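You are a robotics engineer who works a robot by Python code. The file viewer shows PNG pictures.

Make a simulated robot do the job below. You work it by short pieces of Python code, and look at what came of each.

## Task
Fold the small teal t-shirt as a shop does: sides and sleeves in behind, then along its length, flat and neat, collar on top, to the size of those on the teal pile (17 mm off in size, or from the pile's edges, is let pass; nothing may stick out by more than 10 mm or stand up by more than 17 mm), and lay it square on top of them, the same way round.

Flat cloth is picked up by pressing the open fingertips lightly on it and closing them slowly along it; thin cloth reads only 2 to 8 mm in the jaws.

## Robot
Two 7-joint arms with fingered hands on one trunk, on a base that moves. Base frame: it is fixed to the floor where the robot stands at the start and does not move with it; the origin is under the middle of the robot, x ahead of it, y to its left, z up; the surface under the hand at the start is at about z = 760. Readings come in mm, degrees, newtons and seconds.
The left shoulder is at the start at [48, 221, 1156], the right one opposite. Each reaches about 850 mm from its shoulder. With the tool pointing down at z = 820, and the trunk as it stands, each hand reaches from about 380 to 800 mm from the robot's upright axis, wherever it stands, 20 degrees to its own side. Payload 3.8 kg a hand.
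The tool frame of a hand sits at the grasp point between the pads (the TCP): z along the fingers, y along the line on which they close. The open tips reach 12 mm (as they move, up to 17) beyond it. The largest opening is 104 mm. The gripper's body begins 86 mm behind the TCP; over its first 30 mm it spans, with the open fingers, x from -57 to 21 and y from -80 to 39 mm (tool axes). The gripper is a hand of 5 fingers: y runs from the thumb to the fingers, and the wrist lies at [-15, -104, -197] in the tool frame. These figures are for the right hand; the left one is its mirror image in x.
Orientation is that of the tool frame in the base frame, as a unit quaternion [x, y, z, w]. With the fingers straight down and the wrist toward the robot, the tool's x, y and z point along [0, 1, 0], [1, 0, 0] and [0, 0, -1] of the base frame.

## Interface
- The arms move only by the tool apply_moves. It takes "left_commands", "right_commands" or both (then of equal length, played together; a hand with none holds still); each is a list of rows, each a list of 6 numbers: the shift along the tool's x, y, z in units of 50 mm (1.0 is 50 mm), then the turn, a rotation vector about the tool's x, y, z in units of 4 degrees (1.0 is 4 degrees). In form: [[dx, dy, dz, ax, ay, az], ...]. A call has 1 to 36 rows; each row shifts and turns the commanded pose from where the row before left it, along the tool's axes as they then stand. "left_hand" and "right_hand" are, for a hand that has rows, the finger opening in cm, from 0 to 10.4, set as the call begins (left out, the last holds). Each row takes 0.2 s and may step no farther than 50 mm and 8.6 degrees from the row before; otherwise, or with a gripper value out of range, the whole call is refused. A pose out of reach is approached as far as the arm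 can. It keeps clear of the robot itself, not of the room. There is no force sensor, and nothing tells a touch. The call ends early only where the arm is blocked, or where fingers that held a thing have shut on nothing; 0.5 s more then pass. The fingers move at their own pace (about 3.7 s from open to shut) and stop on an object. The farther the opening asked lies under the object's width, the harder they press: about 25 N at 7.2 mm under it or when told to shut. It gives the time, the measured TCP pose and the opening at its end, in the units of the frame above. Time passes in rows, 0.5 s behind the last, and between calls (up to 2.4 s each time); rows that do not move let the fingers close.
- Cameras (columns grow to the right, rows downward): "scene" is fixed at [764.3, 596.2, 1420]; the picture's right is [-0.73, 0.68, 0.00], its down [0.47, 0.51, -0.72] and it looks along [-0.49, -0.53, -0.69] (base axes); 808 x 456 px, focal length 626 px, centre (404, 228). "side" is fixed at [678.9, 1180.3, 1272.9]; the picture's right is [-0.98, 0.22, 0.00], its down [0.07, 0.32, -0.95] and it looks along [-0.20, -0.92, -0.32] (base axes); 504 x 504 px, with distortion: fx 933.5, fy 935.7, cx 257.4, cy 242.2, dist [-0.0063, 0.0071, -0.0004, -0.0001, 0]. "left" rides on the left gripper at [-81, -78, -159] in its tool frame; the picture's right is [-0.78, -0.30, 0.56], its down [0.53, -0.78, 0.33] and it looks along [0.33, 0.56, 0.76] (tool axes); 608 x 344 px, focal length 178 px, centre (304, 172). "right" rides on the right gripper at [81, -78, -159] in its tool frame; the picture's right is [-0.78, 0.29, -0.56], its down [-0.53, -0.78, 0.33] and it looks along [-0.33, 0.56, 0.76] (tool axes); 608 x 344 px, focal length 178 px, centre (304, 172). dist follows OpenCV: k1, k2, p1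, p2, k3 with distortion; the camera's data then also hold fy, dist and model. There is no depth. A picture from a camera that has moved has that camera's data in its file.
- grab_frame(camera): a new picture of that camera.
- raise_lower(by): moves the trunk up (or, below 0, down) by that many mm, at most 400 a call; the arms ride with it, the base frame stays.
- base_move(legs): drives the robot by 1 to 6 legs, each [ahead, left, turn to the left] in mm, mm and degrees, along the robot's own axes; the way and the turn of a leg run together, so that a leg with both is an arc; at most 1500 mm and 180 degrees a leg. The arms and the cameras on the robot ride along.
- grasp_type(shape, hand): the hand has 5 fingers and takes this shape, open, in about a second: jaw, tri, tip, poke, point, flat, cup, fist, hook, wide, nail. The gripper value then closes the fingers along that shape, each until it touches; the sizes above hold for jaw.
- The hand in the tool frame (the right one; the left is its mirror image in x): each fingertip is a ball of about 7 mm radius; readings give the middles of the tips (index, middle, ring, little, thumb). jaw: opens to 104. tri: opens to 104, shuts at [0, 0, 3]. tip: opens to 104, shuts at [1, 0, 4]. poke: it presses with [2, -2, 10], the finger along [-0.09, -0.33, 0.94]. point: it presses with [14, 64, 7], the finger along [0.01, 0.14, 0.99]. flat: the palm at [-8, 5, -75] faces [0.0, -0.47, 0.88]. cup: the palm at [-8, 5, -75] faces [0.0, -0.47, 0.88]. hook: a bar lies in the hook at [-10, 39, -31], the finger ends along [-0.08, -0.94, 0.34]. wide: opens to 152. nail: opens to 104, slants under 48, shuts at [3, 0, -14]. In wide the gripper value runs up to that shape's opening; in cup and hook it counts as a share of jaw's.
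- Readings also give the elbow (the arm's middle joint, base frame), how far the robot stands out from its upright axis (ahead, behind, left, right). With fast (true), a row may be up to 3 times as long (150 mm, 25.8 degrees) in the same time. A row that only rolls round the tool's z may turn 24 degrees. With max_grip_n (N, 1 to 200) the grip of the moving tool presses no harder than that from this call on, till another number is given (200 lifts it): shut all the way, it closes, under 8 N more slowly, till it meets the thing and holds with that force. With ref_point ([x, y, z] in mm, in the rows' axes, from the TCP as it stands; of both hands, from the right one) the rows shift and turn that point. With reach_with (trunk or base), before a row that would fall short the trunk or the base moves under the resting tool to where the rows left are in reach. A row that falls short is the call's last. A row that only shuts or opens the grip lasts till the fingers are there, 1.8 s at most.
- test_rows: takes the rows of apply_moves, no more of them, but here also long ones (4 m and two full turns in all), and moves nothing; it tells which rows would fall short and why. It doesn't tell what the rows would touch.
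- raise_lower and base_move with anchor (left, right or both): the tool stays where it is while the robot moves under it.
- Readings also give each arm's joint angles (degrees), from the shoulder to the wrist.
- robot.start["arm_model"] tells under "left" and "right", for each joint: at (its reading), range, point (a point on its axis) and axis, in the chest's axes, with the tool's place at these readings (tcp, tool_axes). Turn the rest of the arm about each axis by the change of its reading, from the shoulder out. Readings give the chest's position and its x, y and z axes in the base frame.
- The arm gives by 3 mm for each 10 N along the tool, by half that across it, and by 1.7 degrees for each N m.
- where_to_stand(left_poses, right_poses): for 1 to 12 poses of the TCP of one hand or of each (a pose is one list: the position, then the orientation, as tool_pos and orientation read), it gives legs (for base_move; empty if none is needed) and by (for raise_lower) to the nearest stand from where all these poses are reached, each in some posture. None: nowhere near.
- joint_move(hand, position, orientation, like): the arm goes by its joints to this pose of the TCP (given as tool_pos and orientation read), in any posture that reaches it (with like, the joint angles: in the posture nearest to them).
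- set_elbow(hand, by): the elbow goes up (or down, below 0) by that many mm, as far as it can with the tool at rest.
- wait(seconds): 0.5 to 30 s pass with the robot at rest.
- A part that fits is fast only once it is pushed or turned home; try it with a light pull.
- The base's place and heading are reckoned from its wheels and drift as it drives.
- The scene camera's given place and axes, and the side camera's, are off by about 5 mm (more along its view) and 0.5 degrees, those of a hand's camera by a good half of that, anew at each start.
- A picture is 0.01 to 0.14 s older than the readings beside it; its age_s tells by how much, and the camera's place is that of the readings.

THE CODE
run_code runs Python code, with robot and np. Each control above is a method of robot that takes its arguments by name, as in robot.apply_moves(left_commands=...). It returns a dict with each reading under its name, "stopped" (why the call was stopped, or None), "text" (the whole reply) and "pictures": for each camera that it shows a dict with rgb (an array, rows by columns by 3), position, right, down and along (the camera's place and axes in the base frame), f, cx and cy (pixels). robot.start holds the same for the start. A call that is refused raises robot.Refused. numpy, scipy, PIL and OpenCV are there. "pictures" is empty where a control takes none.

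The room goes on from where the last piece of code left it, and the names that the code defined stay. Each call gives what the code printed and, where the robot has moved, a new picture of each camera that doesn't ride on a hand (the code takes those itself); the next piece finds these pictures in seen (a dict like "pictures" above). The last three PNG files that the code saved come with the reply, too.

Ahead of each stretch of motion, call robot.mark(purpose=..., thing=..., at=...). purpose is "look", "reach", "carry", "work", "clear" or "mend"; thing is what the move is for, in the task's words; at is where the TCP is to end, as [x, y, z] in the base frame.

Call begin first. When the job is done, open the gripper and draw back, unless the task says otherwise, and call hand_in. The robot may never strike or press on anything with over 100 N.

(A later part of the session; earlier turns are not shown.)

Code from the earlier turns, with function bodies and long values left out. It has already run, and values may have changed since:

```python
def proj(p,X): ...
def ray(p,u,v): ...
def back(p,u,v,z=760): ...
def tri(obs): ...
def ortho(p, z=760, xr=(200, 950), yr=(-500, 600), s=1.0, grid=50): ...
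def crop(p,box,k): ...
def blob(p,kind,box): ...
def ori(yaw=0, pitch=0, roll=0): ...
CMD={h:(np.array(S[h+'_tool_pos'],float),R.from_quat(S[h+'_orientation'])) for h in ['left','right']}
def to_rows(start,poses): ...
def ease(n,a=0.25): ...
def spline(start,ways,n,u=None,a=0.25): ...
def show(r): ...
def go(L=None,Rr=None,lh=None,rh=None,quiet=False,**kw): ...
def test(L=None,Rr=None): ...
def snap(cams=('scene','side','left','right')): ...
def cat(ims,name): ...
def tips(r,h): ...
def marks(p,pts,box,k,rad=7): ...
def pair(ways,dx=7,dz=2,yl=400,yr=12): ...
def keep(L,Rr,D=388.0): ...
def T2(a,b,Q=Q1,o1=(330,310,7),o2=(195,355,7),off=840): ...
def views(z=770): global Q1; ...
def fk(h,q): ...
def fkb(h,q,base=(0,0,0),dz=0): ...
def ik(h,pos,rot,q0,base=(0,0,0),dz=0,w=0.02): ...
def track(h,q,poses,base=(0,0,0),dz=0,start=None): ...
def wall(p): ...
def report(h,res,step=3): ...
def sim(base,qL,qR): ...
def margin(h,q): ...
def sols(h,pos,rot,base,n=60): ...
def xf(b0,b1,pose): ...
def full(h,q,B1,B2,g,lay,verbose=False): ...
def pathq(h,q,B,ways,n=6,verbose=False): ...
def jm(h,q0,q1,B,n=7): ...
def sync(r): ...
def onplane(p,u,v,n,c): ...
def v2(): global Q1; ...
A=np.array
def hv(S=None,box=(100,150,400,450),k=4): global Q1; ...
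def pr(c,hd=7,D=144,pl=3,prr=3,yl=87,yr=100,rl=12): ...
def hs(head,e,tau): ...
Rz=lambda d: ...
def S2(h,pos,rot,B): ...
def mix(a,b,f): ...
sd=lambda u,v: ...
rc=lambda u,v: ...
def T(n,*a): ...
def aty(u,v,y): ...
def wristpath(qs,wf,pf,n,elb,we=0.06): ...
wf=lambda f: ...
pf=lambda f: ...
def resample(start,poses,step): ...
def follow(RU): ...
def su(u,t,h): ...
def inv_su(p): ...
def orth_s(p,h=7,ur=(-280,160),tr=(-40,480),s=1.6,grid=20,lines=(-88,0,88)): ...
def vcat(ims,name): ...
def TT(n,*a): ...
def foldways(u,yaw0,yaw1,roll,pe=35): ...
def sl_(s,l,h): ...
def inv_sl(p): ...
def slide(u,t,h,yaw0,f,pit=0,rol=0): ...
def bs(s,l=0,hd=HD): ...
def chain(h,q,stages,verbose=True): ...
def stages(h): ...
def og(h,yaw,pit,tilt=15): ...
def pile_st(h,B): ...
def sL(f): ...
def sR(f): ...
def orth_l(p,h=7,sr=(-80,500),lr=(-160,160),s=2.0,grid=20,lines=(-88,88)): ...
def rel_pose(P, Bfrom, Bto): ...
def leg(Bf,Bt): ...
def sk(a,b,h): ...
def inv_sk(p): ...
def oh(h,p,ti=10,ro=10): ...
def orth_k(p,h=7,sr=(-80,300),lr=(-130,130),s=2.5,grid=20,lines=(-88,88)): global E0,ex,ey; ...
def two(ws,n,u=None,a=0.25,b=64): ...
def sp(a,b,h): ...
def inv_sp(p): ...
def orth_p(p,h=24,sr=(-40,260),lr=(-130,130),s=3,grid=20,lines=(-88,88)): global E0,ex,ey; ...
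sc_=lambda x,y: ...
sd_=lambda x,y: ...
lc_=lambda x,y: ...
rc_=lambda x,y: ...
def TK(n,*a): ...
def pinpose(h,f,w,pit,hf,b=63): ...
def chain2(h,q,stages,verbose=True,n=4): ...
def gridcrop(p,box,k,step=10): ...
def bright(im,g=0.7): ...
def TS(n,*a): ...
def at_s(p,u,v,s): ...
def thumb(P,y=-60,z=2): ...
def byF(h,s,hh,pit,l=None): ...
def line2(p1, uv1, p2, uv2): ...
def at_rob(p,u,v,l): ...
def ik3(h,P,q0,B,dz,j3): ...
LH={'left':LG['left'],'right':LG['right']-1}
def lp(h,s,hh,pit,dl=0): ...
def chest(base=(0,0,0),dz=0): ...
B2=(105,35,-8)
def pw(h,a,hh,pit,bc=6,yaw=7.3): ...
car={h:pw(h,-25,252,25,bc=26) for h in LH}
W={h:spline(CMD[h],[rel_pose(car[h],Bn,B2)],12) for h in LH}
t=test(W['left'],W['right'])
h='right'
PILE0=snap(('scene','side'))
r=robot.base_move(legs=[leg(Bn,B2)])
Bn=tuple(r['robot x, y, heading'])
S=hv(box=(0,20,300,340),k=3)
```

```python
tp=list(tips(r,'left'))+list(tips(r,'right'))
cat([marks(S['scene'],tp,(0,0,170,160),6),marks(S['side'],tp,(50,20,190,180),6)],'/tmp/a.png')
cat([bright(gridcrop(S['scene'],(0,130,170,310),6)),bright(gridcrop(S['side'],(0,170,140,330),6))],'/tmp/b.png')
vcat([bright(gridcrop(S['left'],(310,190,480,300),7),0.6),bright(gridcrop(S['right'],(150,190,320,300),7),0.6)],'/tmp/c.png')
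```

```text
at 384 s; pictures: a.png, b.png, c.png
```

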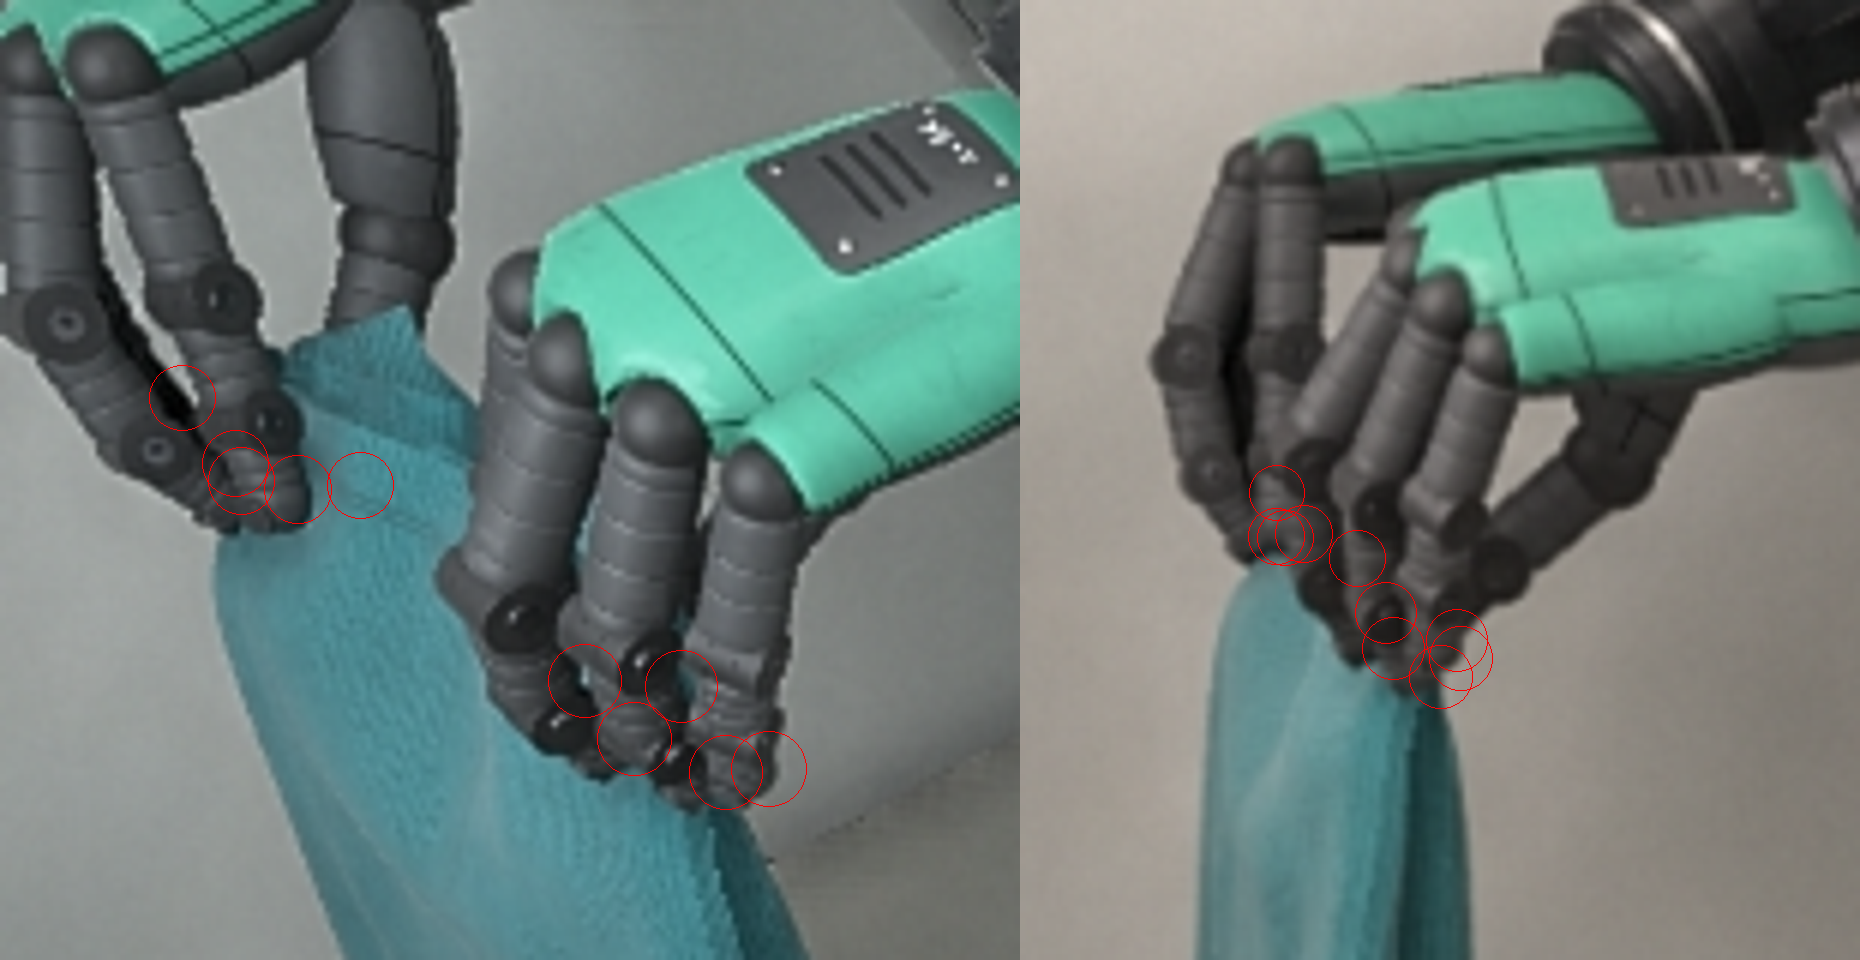

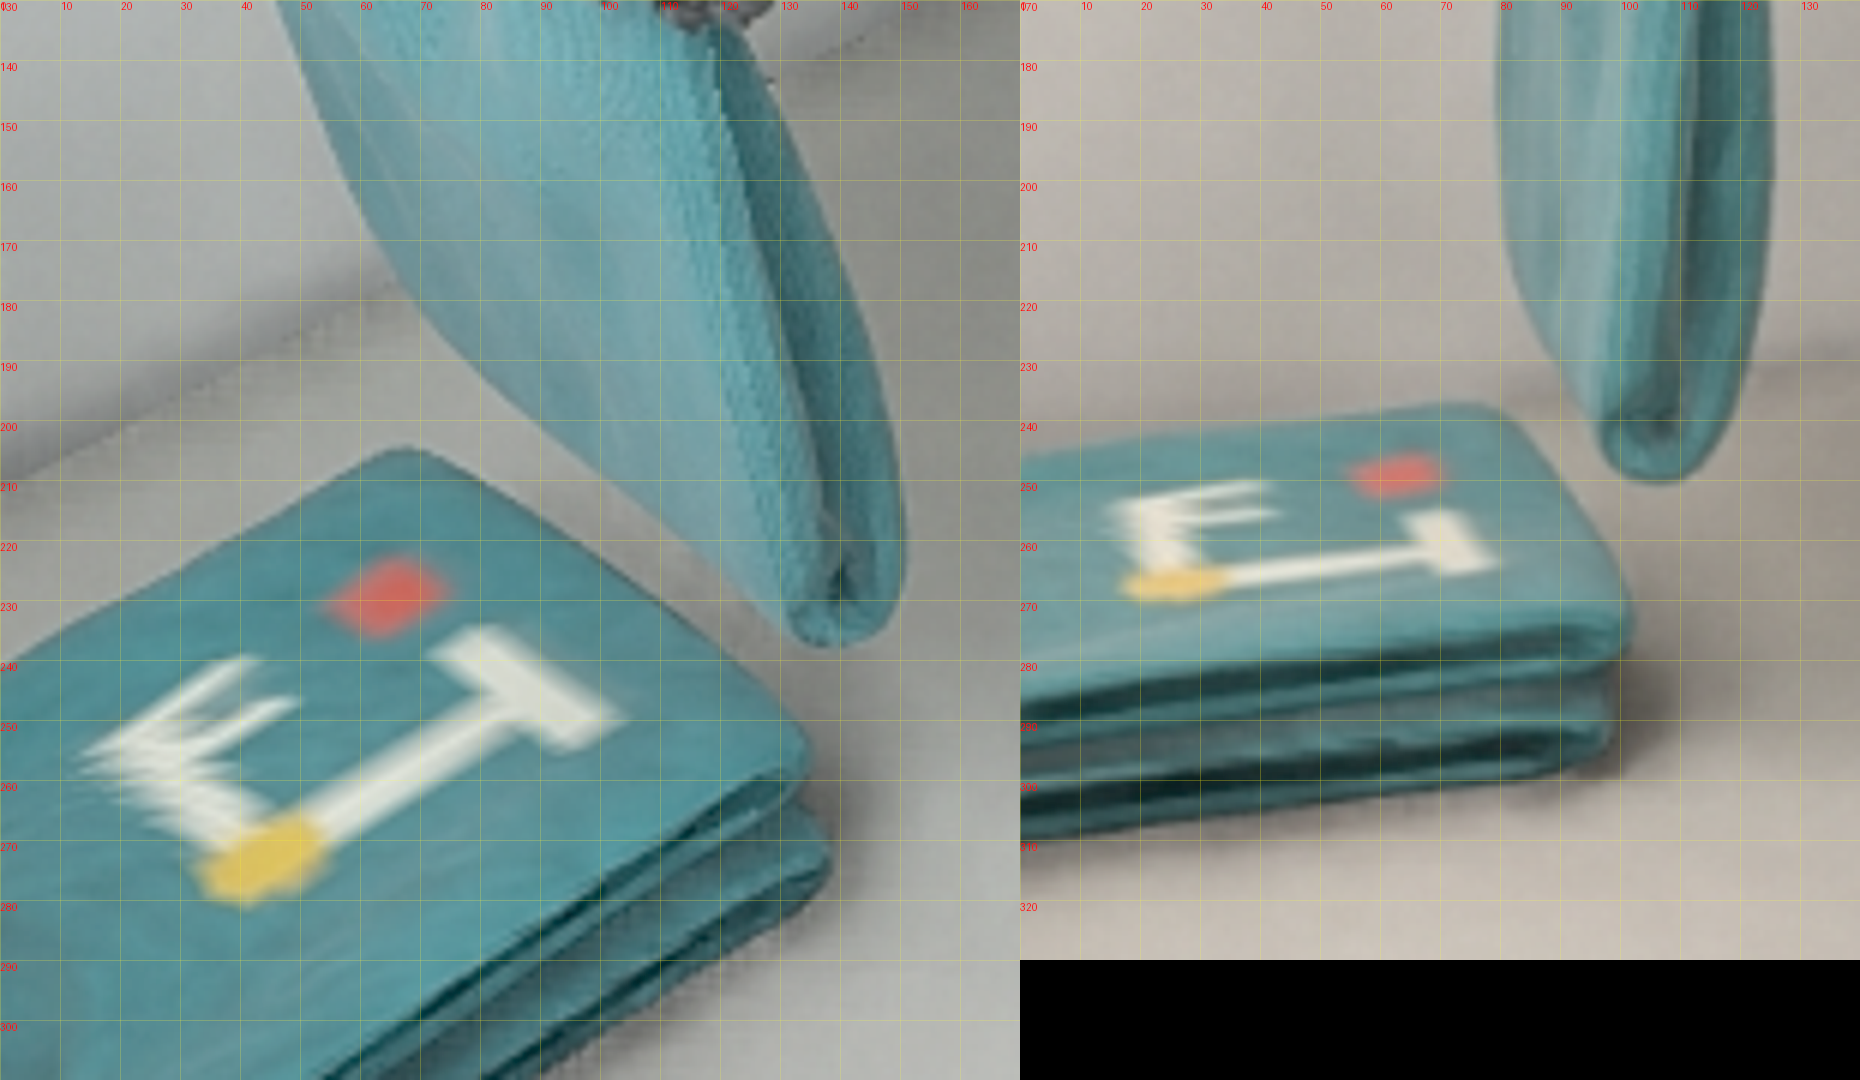

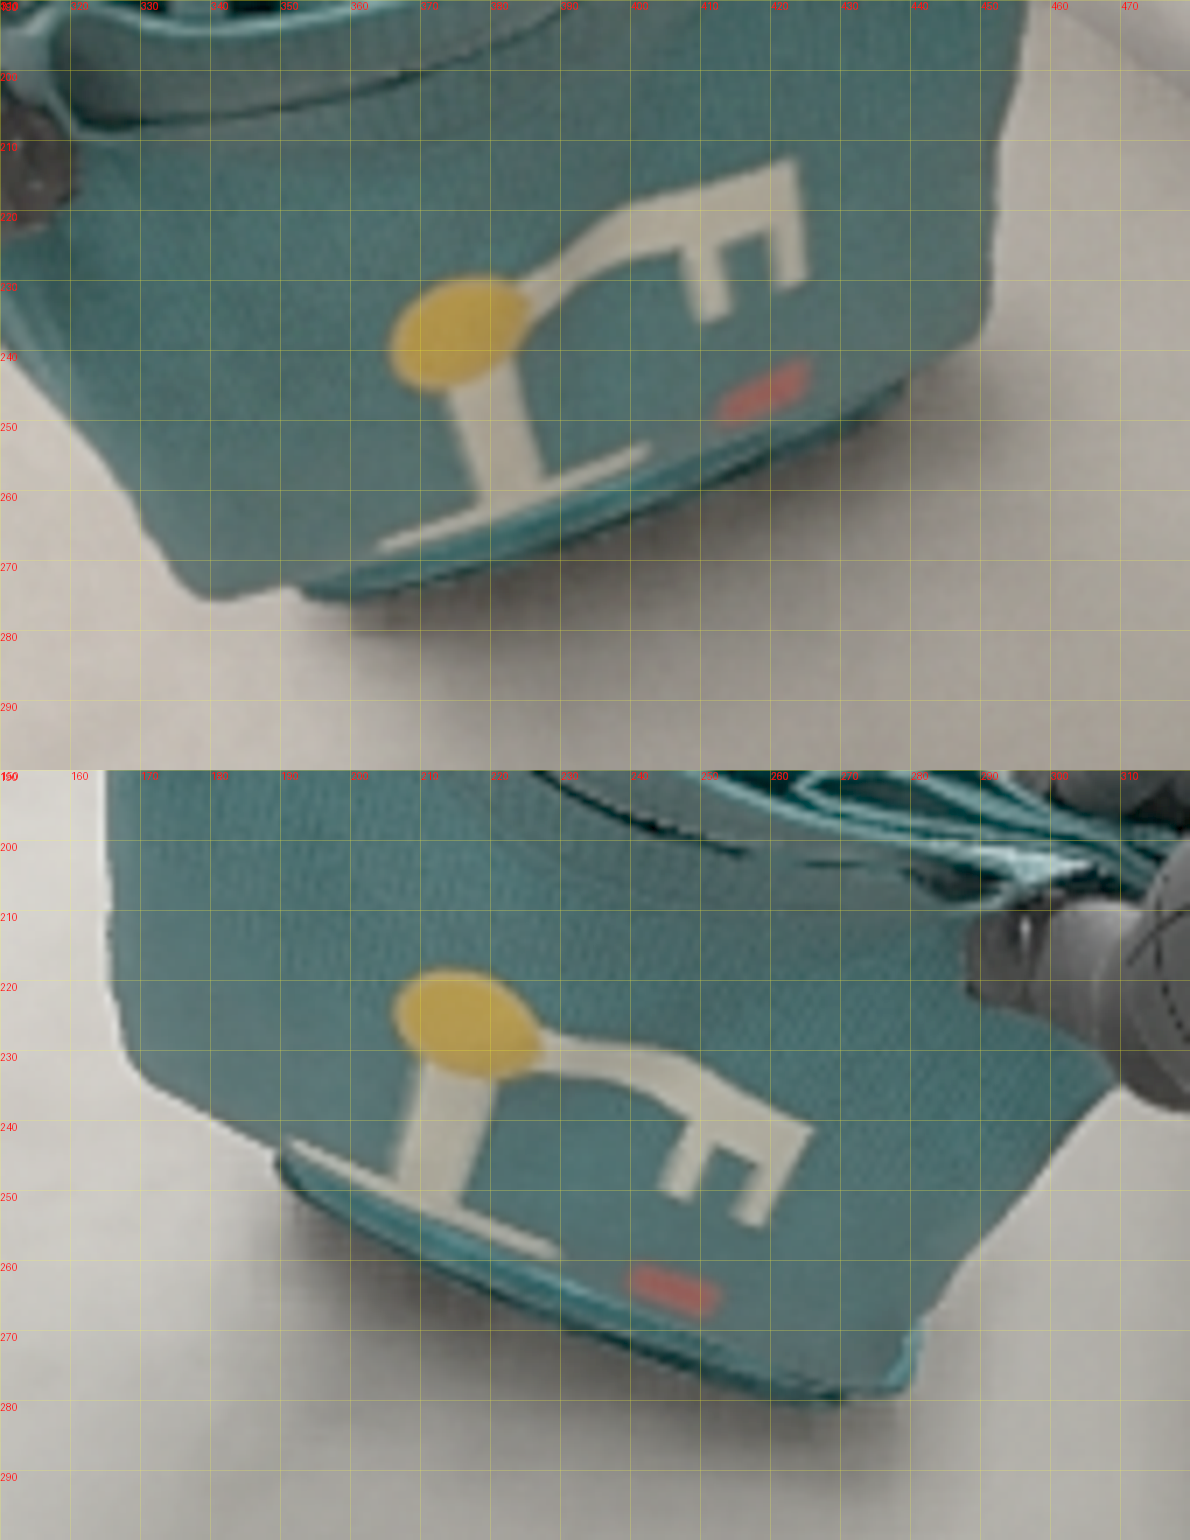

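```python
def TP(n,*a):
    p,e=tri(list(a)); print(n,inv_sp(p),[x.round(1).tolist() for x in e]); return p
sc,sd=S['scene'],S['side']; L_,R_=S['left'],S['right']
TP('pkt L bottom',(sc,139,238),(sd,106,251))
TP('pkt L hole',(sc,140,228),(sd,107,241))
TP('top L apex',(sc,135,255),(sd,102,274))
TP('top L hole',(sc,130,259.5),(sd,96,276))
TP('low L apex',(sc,138.5,272),(sd,99,291))
TP('top R corner',(sc,68,205),(sd,78,238))
TP('pile red',(sc,65,229.5),(sd,63,249)); TP('pile yellow',(sc,43.5,273),(sd,26,267.5))
TP('pile base L',(sc,104,250),(sd,79.5,264)); TP('pile base R',(sc,80,235),(sd,72,255.5))
TP('R index',(sc,46.5,84),(sd,94.5,109))
print('reading R index',inv_sp(tips(r,'right')[0]))
TP('L ring',(sc,114.5,130),(sd,117,132.5)); print('reading L ring',inv_sp(tips(r,'left')[2]))
print('hand cams')
TP('pkt yellow',(L_,375.5,237.5),(R_,217,226.5)); TP('pkt red',(L_,419.5,246),(R_,246.5,264.5))
TP('pkt baseL',(L_,364,268.5),(R_,191.5,243)); TP('pkt baseR',(L_,403,254),(R_,230,259))
TP('pile L',(L_,353,274.5),(R_,189.5,246)); TP('pile R',(L_,440,245),(R_,279,278))
print([inv_sp(back(L_,u,v,759+26)) for u,v in [(353,274.5),(370,273),(400,262),(439,245)]])
print([inv_sp(back(R_,u,v,759+26)) for u,v in [(189.5,246),(210,258),(240,270),(278,278.5),(281,270)]])
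vcat([orth_p(PILE0['scene'],33,(-40,260),(-130,130),3,20,(-94,84)),orth_p(PILE0['side'],33,(-40,260),(-130,130),3,20,(-94,84))],'/tmp/a.png')
```

```text
pkt L bottom [2.6, 105.4, 78.9] [[-0.8, 0.7], [0.9, -0.4]]
pkt L hole [-0.6, 108.9, 95.1] [[-1.8, 1.7], [2.1, -0.9]]
top L apex [7.1, 83.0, 36.6] [[-0.1, 0.1], [0.2, -0.1]]
top L hole [15.8, 83.2, 34.8] [[-0.2, 0.2], [0.2, -0.1]]
low L apex [14.6, 91.8, 14.6] [[0.0, -0.0], [-0.0, -0.0]]
top R corner [11.6, -79.6, 40.4] [[-0.5, 0.4], [0.5, -0.2]]
pile red [42.7, -33.7, 40.9] [[-0.6, 0.4], [0.6, -0.2]]
pile yellow [104.6, 16.3, 36.3] [[-1.0, 0.7], [1.0, -0.3]]
pile base L [32.0, 49.7, 43.9] [[-0.7, 0.6], [0.8, -0.3]]
pile base R [33.3, -12.8, 36.0] [[-0.3, 0.2], [0.3, -0.1]]
R index [-14.9, -25.1, 253.9] [[0.3, -0.3], [-0.3, 0.2]]
reading R index [-20.3, -28.7, 253.1]
L ring [-16.6, 116.7, 247.2] [[0.7, -0.7], [-0.8, 0.4]]
reading L ring [-20.8, 122.3, 248.0]
hand cams
pkt yellow [-36.8, 41.8, 176.0] [[-0.8, -1.8], [-1.1, 1.7]]
pkt red [-33.4, -10.9, 113.3] [[-0.9, -1.7], [-0.9, 1.6]]
pkt baseL [-32.1, 71.3, 111.8] [[-0.8, -2.1], [-1.4, 1.9]]
pkt baseR [-34.0, 13.7, 112.0] [[-0.9, -2.0], [-1.1, 1.8]]
pile L [15.7, 98.4, 9.4] [[-0.5, -1.4], [-1.0, 1.3]]
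pile R [40.1, -95.6, -47.1] [[-1.6, -4.8], [-2.7, 3.9]]
[[4.9, 97.0, 26.0], [-3.7, 67.1, 26.0], [-5.3, 10.5, 26.0], [-3.2, -62.9, 26.0]]
[[10.0, 93.9, 26.0], [2.9, 51.0, 26.0], [1.5, -7.4, 26.0], [11.0, -81.2, 26.0], [28.5, -83.1, 26.0]]
at 384 s; pictures: a.png
```

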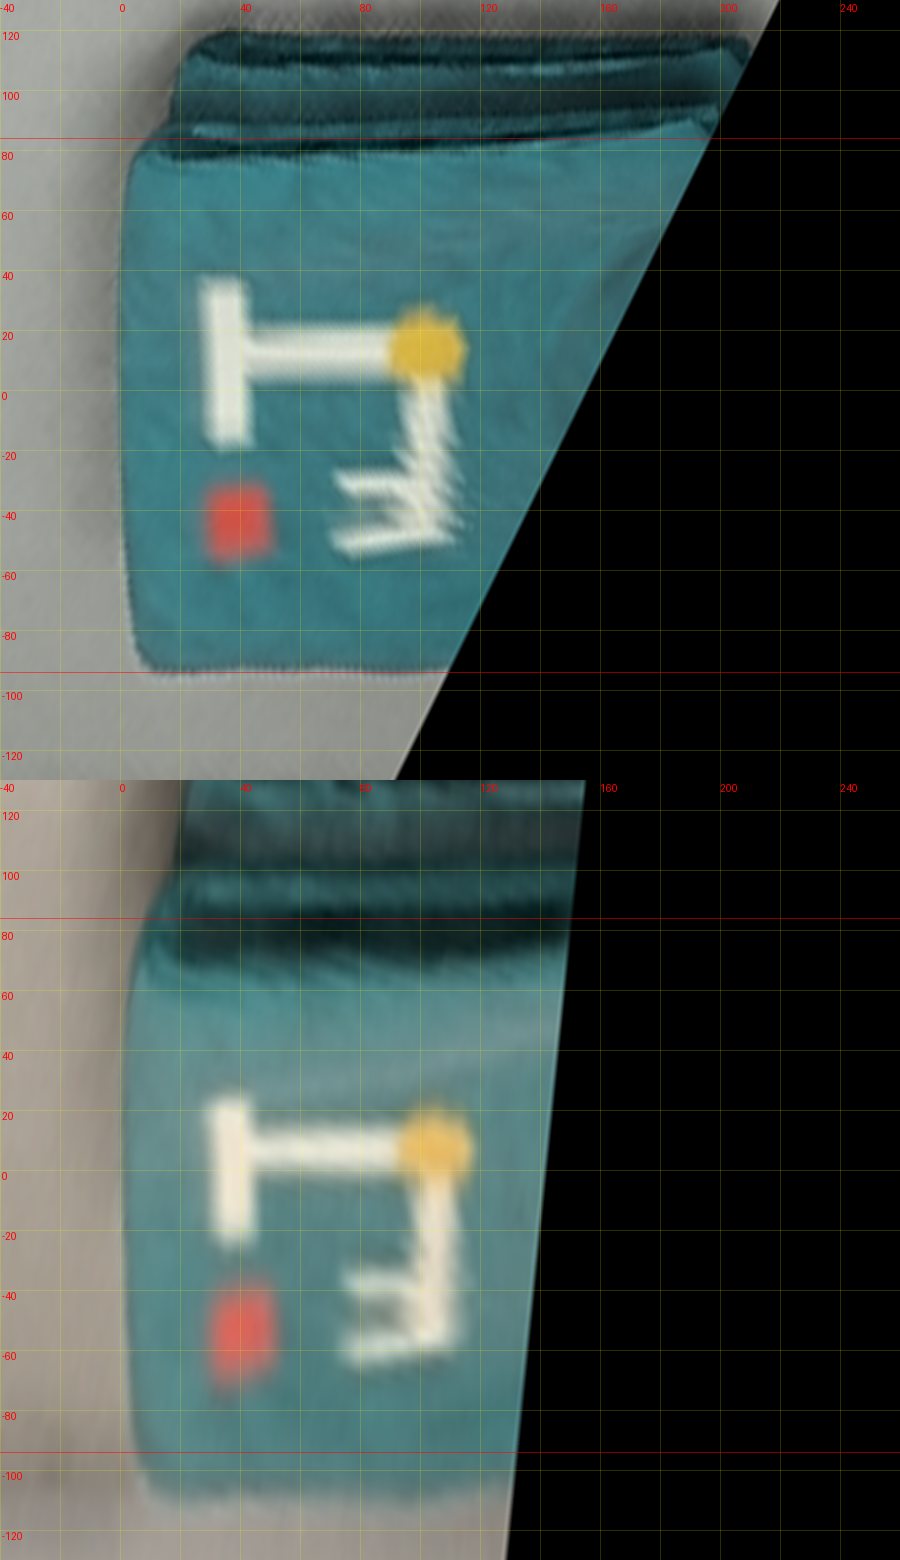

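```python
BC=11
W={h:spline(CMD[h],[pw(h,-20,238,20,BC+5),pw(h,-16,222,16,BC)],9,a=0.4) for h in LH}
t=test(W['left'],W['right'])
if 'every row is in reach' in t['text']:
    robot.mark(purpose='carry',thing='small teal t-shirt',at=[float(x) for x in W['left'][-1][0]])
    r=go(W['left'],W['right'])
    if r['stopped']: sync(r)
    print('elbow wall',wall(r['right_elbow']),[inv_sp(r[h+'_tool_pos']) for h in LH])
def look():
    global S
    S=snap()
    cat([bright(gridcrop(S['scene'],(0,130,170,370),5)),bright(gridcrop(S['side'],(0,130,140,330),6))],'/tmp/b.png')
    vcat([bright(gridcrop(S['left'],(270,110,530,330),5),0.6),bright(gridcrop(S['right'],(100,110,360,330),5),0.6)],'/tmp/c.png')
look()
```

```text
every row is in reach
left fingertips at the last pose, as now bent (base frame): [[615.0, -111.0, 981.0], [614.0, -91.0, 976.0], [604.0, -75.0, 974.0], [601.0, -58.0, 982.0], [599.0, -105.0, 977.0]]
right fingertips at the last pose, as now bent (base frame): [[626.0, -225.0, 979.0], [632.0, -243.0, 974.0], [628.0, -258.0, 973.0], [630.0, -277.0, 981.0], [612.0, -233.0, 974.0]]
left [ 605.5 -101.2  980.5] err [ 0.3  0.7 -0.5] rot [0.  0.2 0.2] w 0.0 j [62.8, -0.1, -50.7, 115.3, -4.1, -112.4, 67.9] elb [442.0, 189.0, 908.0]
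right [ 622.4 -232.9  980.7] err [ 0.4 -0.1 -0.3] rot [ 0.2 -0.1  0. ] w 0.0 j [42.5, 21.4, 4.9, 120.9, 47.0, -95.5, 10.2] elb [293.1, -322.8, 859.9]
t 385.9 stopped None chest [142.2, 31.8, 1088.9] base [108.0, 33.5, -8.2]
elbow wall 94.89349999999996 [[-14.8, 77.6, 221.5], [-16.4, -55.1, 221.7]]
at 386 s; pictures: scene, side, b.png
```

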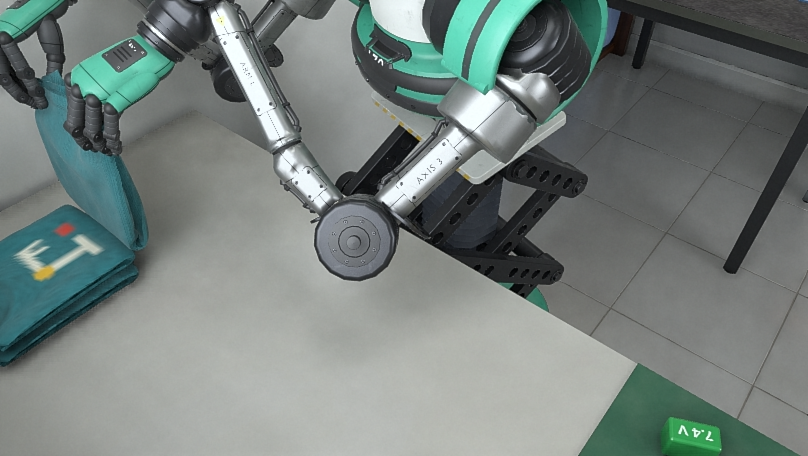

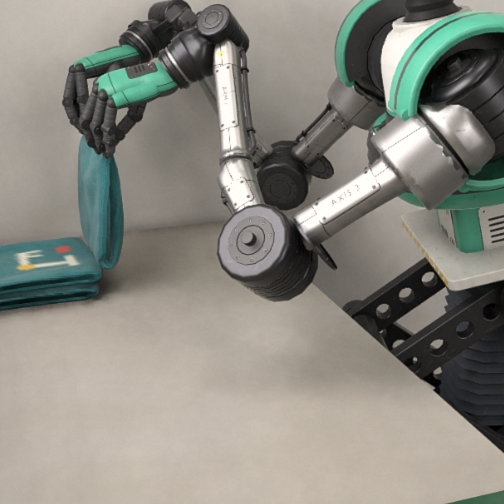

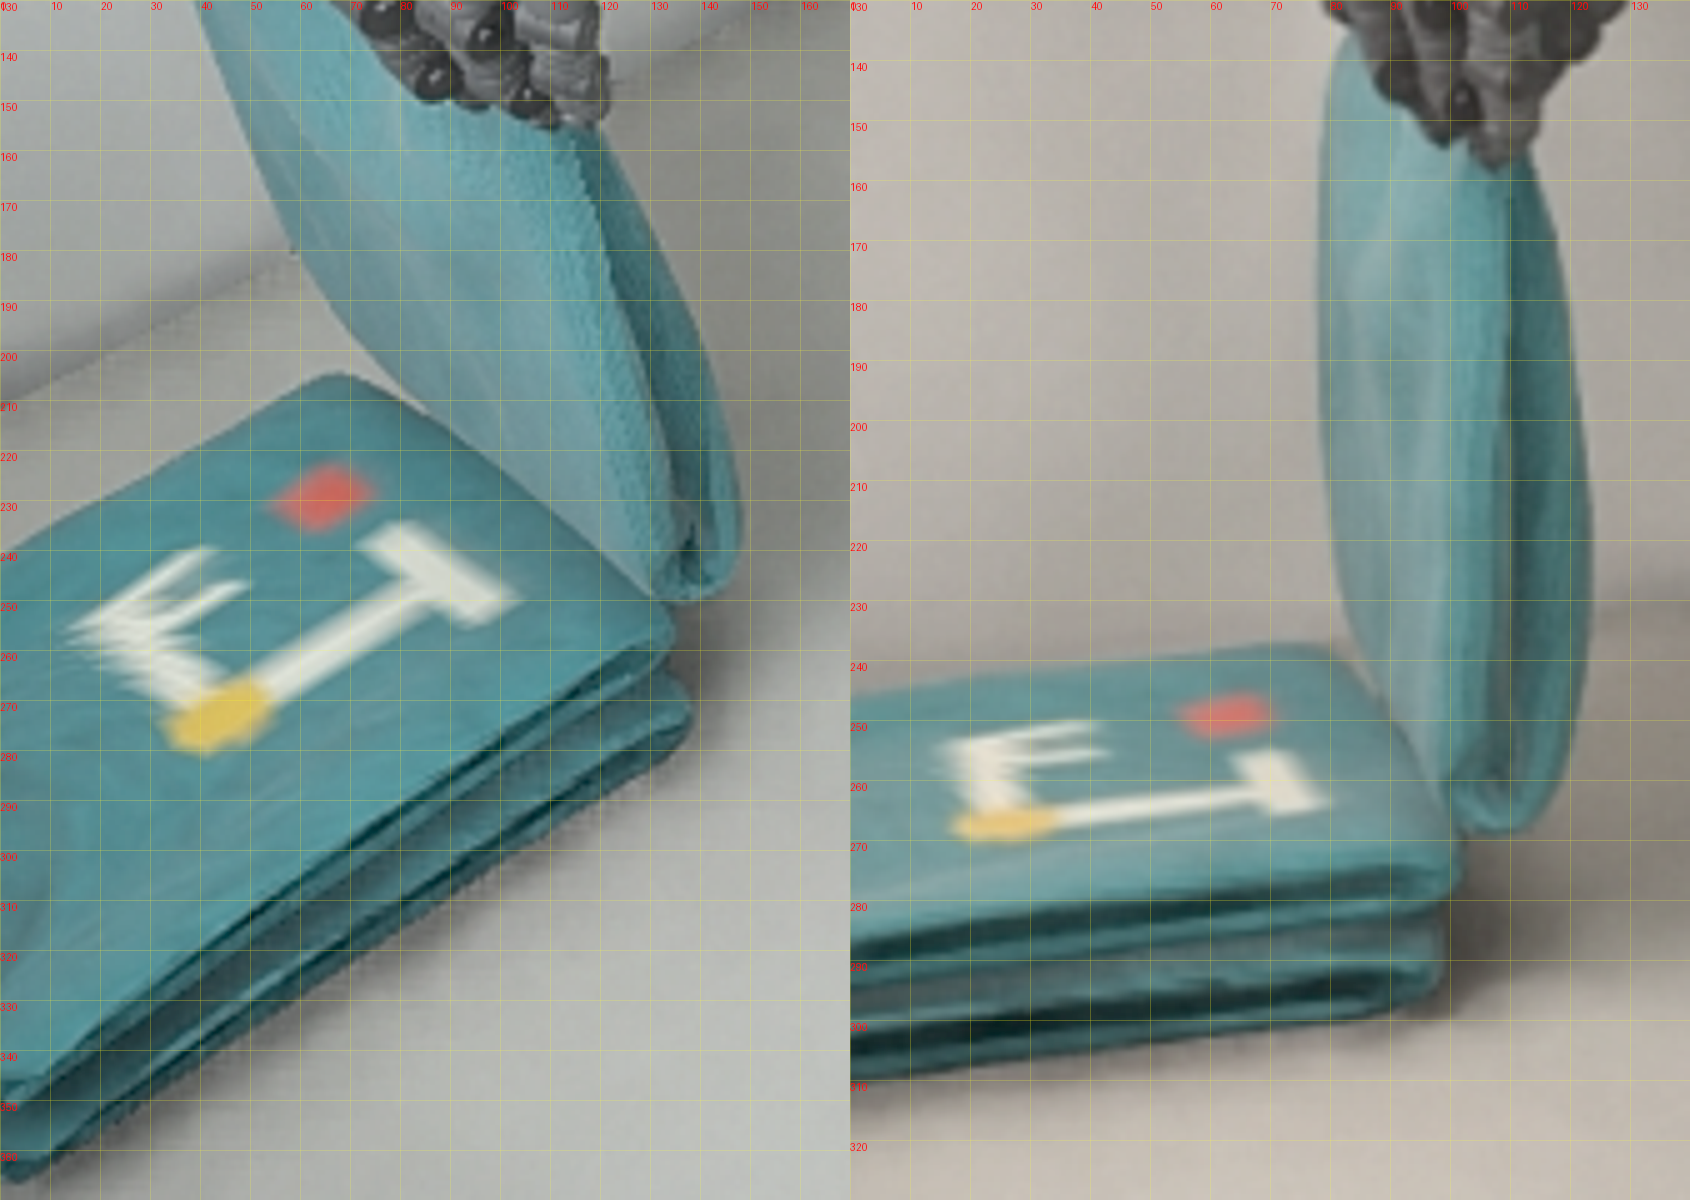

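```python
look()
sc,sd=S['scene'],S['side']
TP('pkt L bottom',(sc,137.5,251),(sd,107.5,269))
TP('top L apex',(sc,135,255),(sd,102,274))
cat([bright(gridcrop(S['scene'],(50,180,170,290),8)),bright(gridcrop(S['side'],(60,210,140,310),9))],'/tmp/b.png')
vcat([bright(gridcrop(S['left'],(310,190,480,300),7),0.6),bright(gridcrop(S['right'],(150,190,320,300),7),0.6)],'/tmp/c2.png')
```

```text
pkt L bottom [1.2, 86.5, 44.0] [[0.9, -0.9], [-1.1, 0.4]]
top L apex [7.1, 83.0, 36.6] [[-0.1, 0.1], [0.2, -0.1]]
at 386 s; pictures: b.png, c2.png
```

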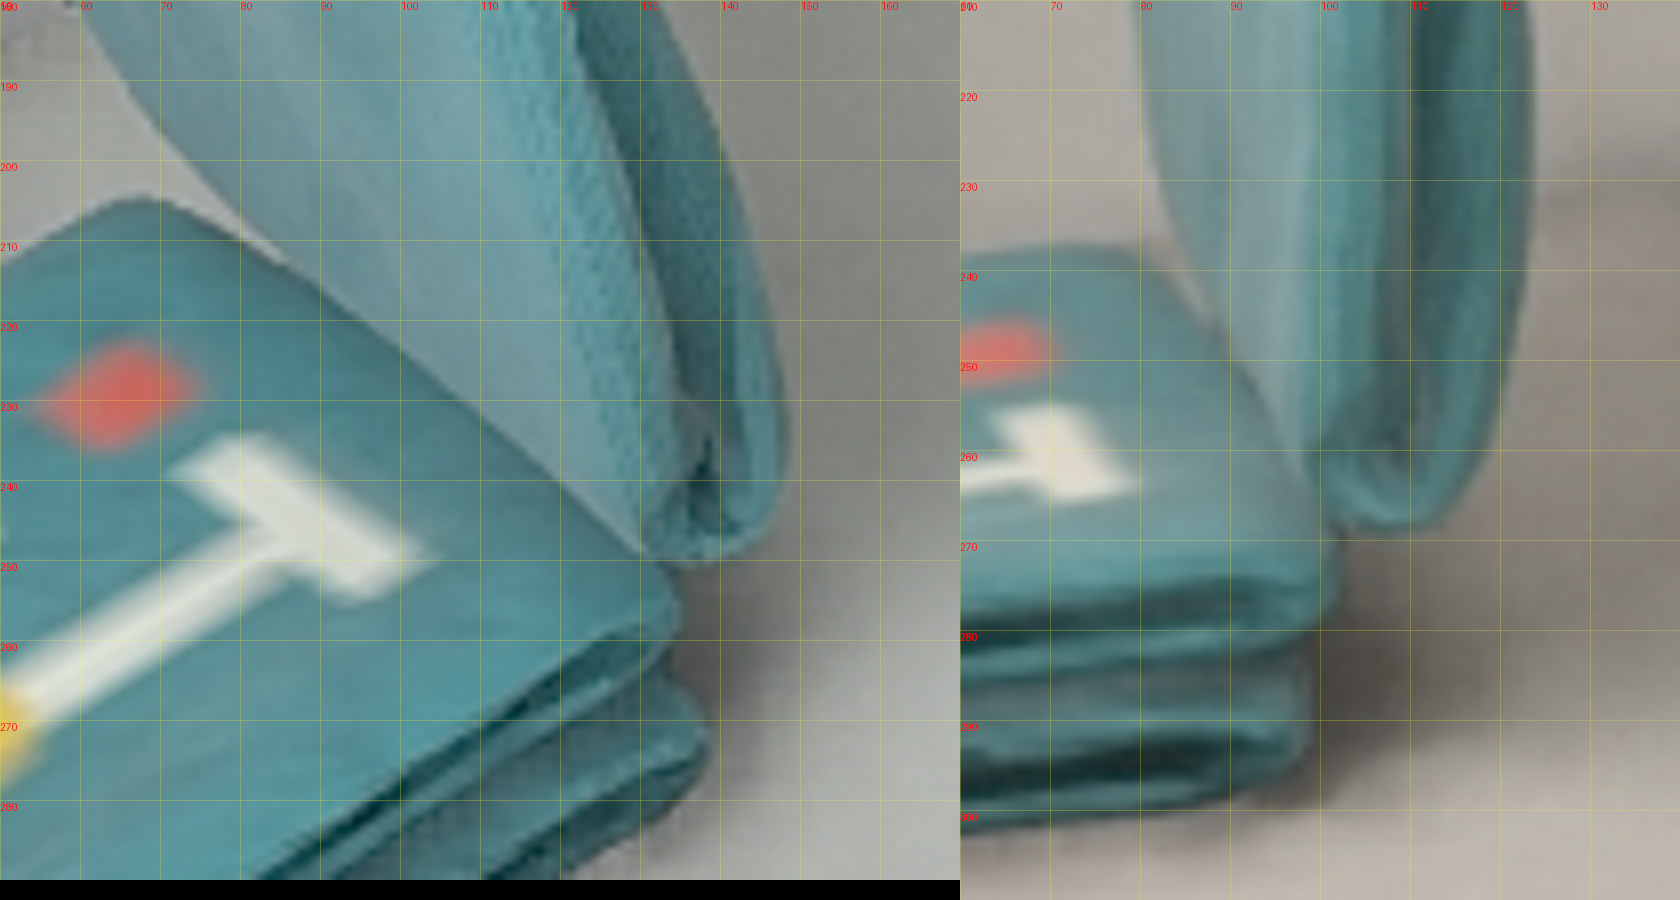

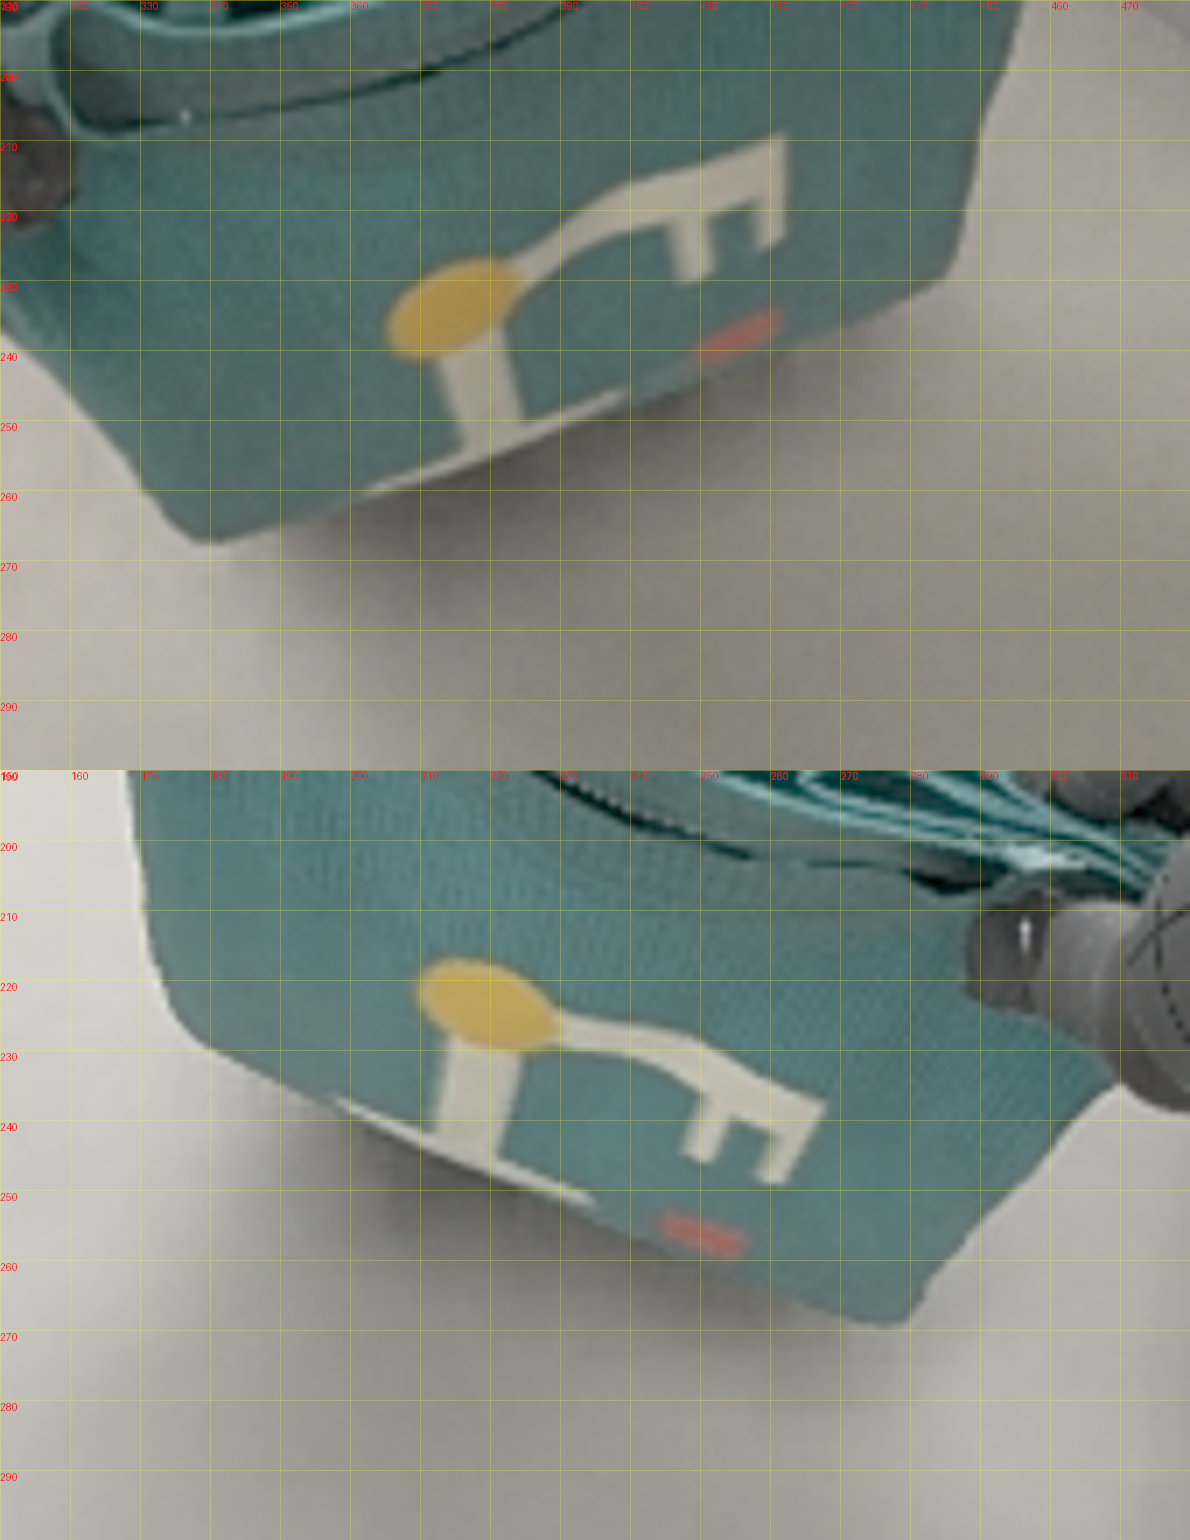

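```python
W={h:spline(CMD[h],[pw(h,*w,BC) for w in [(-4,216,15),(25,211,12),(67,196,5),(100,174,-1),(124,150,-6)]],16,a=0.3) for h in LH}
t=test(W['left'],W['right'])
if 'every row is in reach' in t['text']:
    robot.mark(purpose='carry',thing='small teal t-shirt',at=[float(x) for x in W['left'][-1][0]])
    r=go(W['left'],W['right'])
    if r['stopped']: sync(r)
    print('elbow wall',wall(r['right_elbow']),[inv_sp(r[h+'_tool_pos']) for h in LH])
    look()
    vcat([bright(gridcrop(S['left'],(270,110,530,330),5),0.6),bright(gridcrop(S['right'],(100,110,360,330),5),0.6)],'/tmp/c2.png')
```

```text
every row is in reach
left fingertips at the last pose, as now bent (base frame): [[753.0, -91.0, 906.0], [750.0, -72.0, 900.0], [740.0, -56.0, 901.0], [740.0, -39.0, 909.0], [736.0, -86.0, 908.0]]
right fingertips at the last pose, as now bent (base frame): [[764.0, -205.0, 905.0], [768.0, -224.0, 900.0], [764.0, -239.0, 900.0], [769.0, -258.0, 908.0], [749.0, -214.0, 906.0]]
left [744.3 -82.1 908.8] err [ 0.4  0.3 -0.2] rot [ 0.  -0.1  0.2] w 0.0 j [78.3, 9.1, -51.2, 79.2, 32.3, -90.4, 69.7] elb [485.9, 230.0, 977.2]
right [ 760.9 -213.5  908. ] err [ 0.3 -0.2 -1. ] rot [-0.  -0.1  0.1] w 0.0 j [69.9, 13.3, -14.2, 68.7, 38.7, -91.7, 5.0] elb [394.1, -287.9, 949.0]
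t 389.6 stopped None chest [142.4, 31.7, 1088.8] base [108.0, 33.5, -8.2]
elbow wall 118.17850000000004 [[125.3, 77.2, 149.8], [123.4, -55.2, 149.0]]
at 390 s; pictures: scene, side, b.png
```

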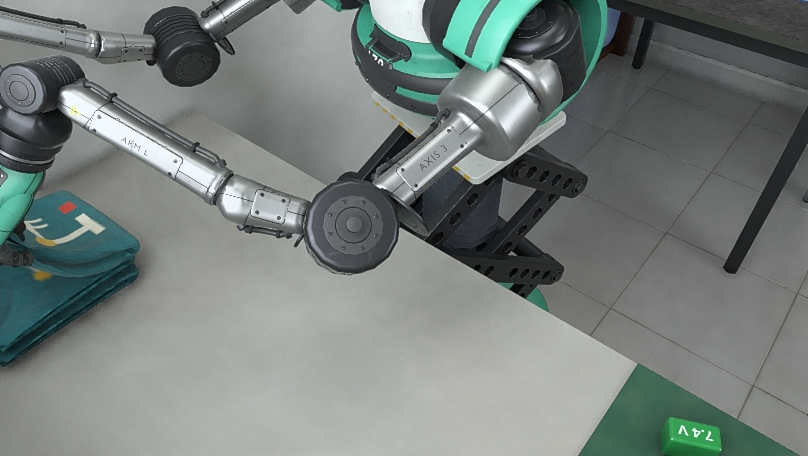

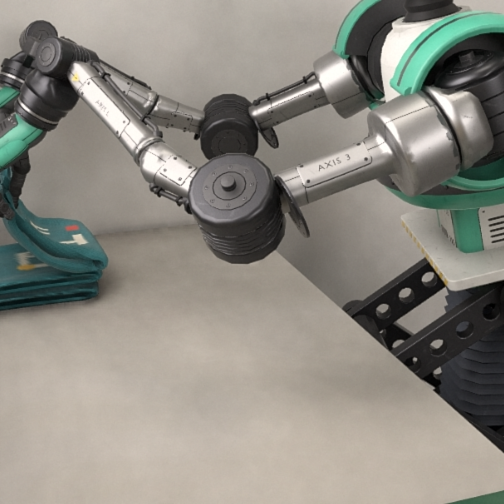

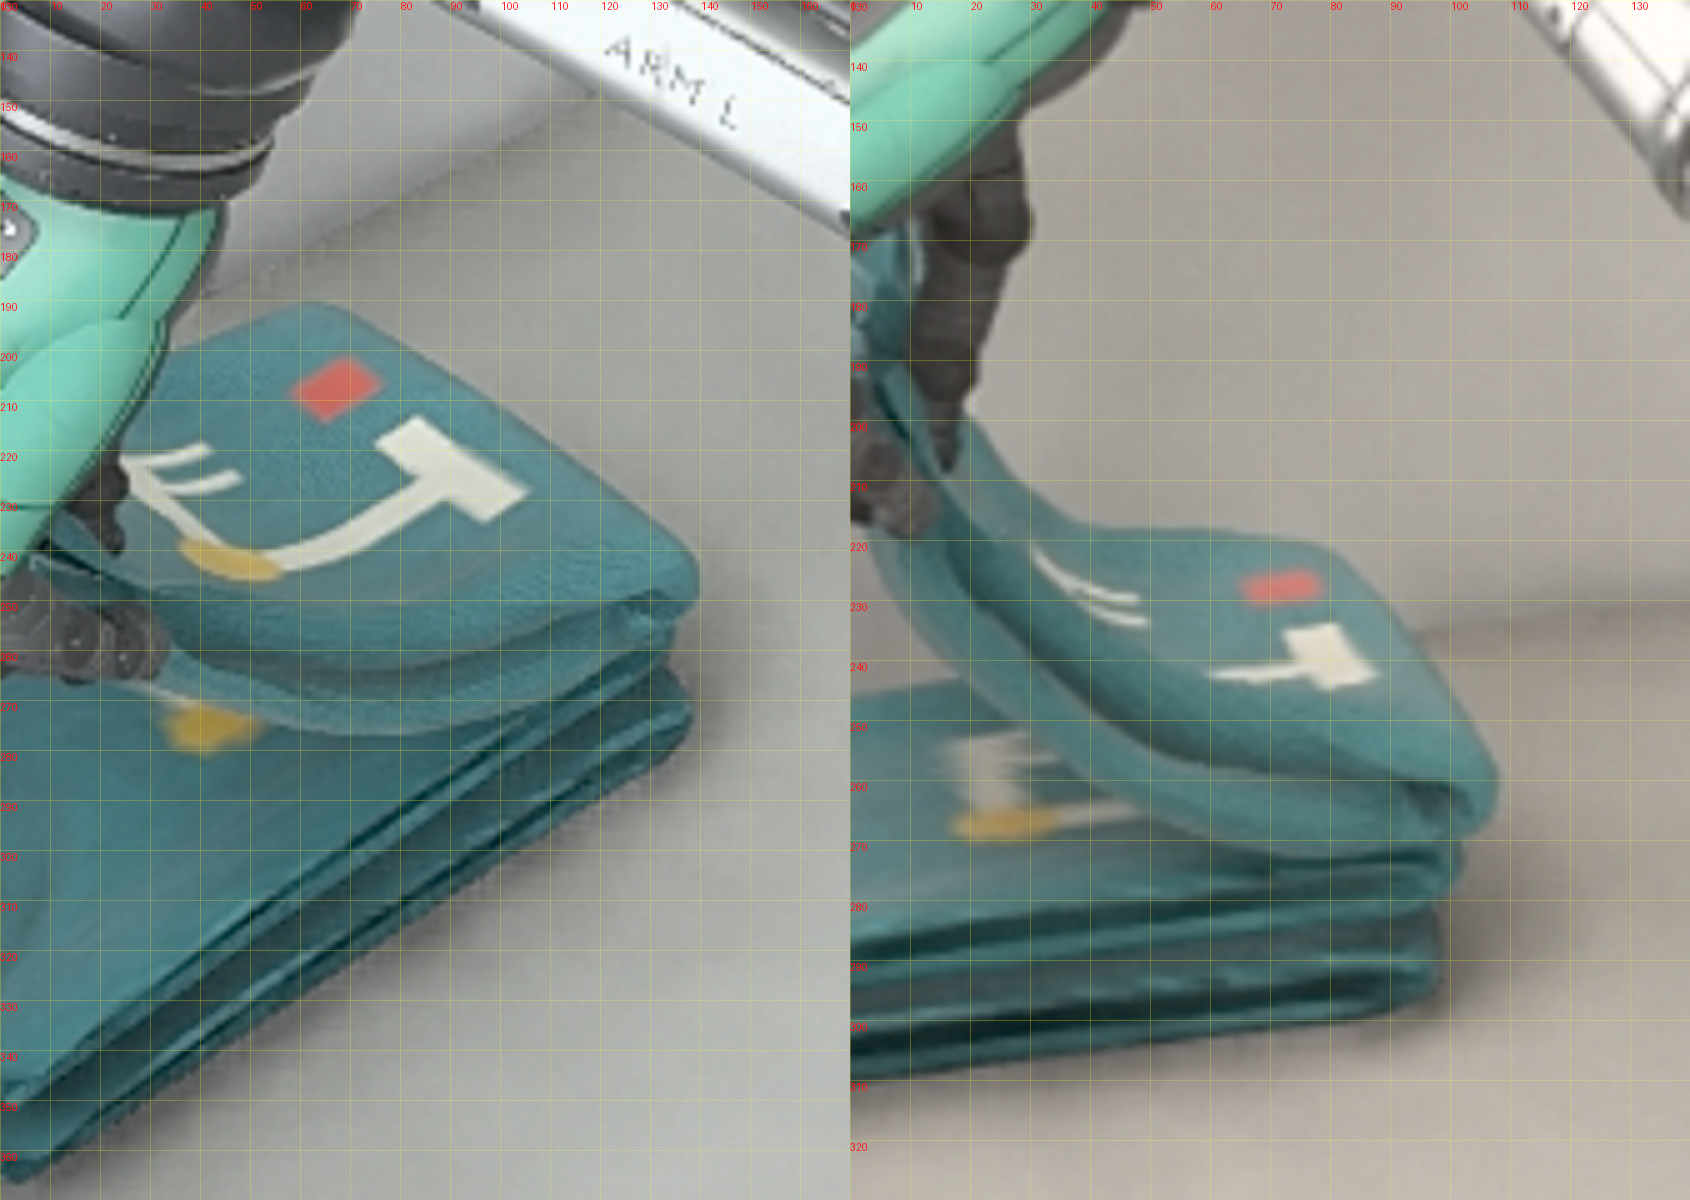

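```python
sc,sd=S['scene'],S['side']
TP('pkt L apex',(sc,140,246),(sd,107.5,261))
TP('pkt L hole',(sc,131,251),(sd,99,264))
TP('pkt R corner',(sc,64,190.5),(sd,77,220.5))
TP('pkt red',(sc,67,207.5),(sd,71.5,228)); TP('pkt baseL',(sc,105.5,228.5),(sd,88,242)); TP('pkt baseR',(sc,83.5,213.5),(sd,80.5,234))
vcat([orth_p(sc,55,(-40,160),(-130,130),3,20,(-90,86)),orth_p(PILE0['scene'],36,(-40,160),(-130,130),3,20,(-90,86))],'/tmp/a.png')
vcat([bright(gridcrop(S['left'],(290,150,530,320),5),0.6),bright(gridcrop(S['right'],(100,150,340,320),5),0.6)],'/tmp/c3.png')
```

```text
pkt L apex [1.8, 99.9, 61.3] [[0.1, -0.2], [-0.2, 0.0]]
pkt L hole [12.7, 92.6, 55.7] [[0.1, -0.1], [-0.2, 0.0]]
pkt R corner [11.7, -69.5, 73.0] [[-1.2, 1.0], [1.3, -0.5]]
pkt red [27.8, -31.5, 73.7] [[-0.7, 0.5], [0.7, -0.3]]
pkt baseL [18.6, 52.0, 76.7] [[-0.4, 0.3], [0.5, -0.2]]
pkt baseR [19.1, -5.3, 71.2] [[-0.6, 0.5], [0.7, -0.3]]
at 390 s; pictures: a.png, c3.png
```

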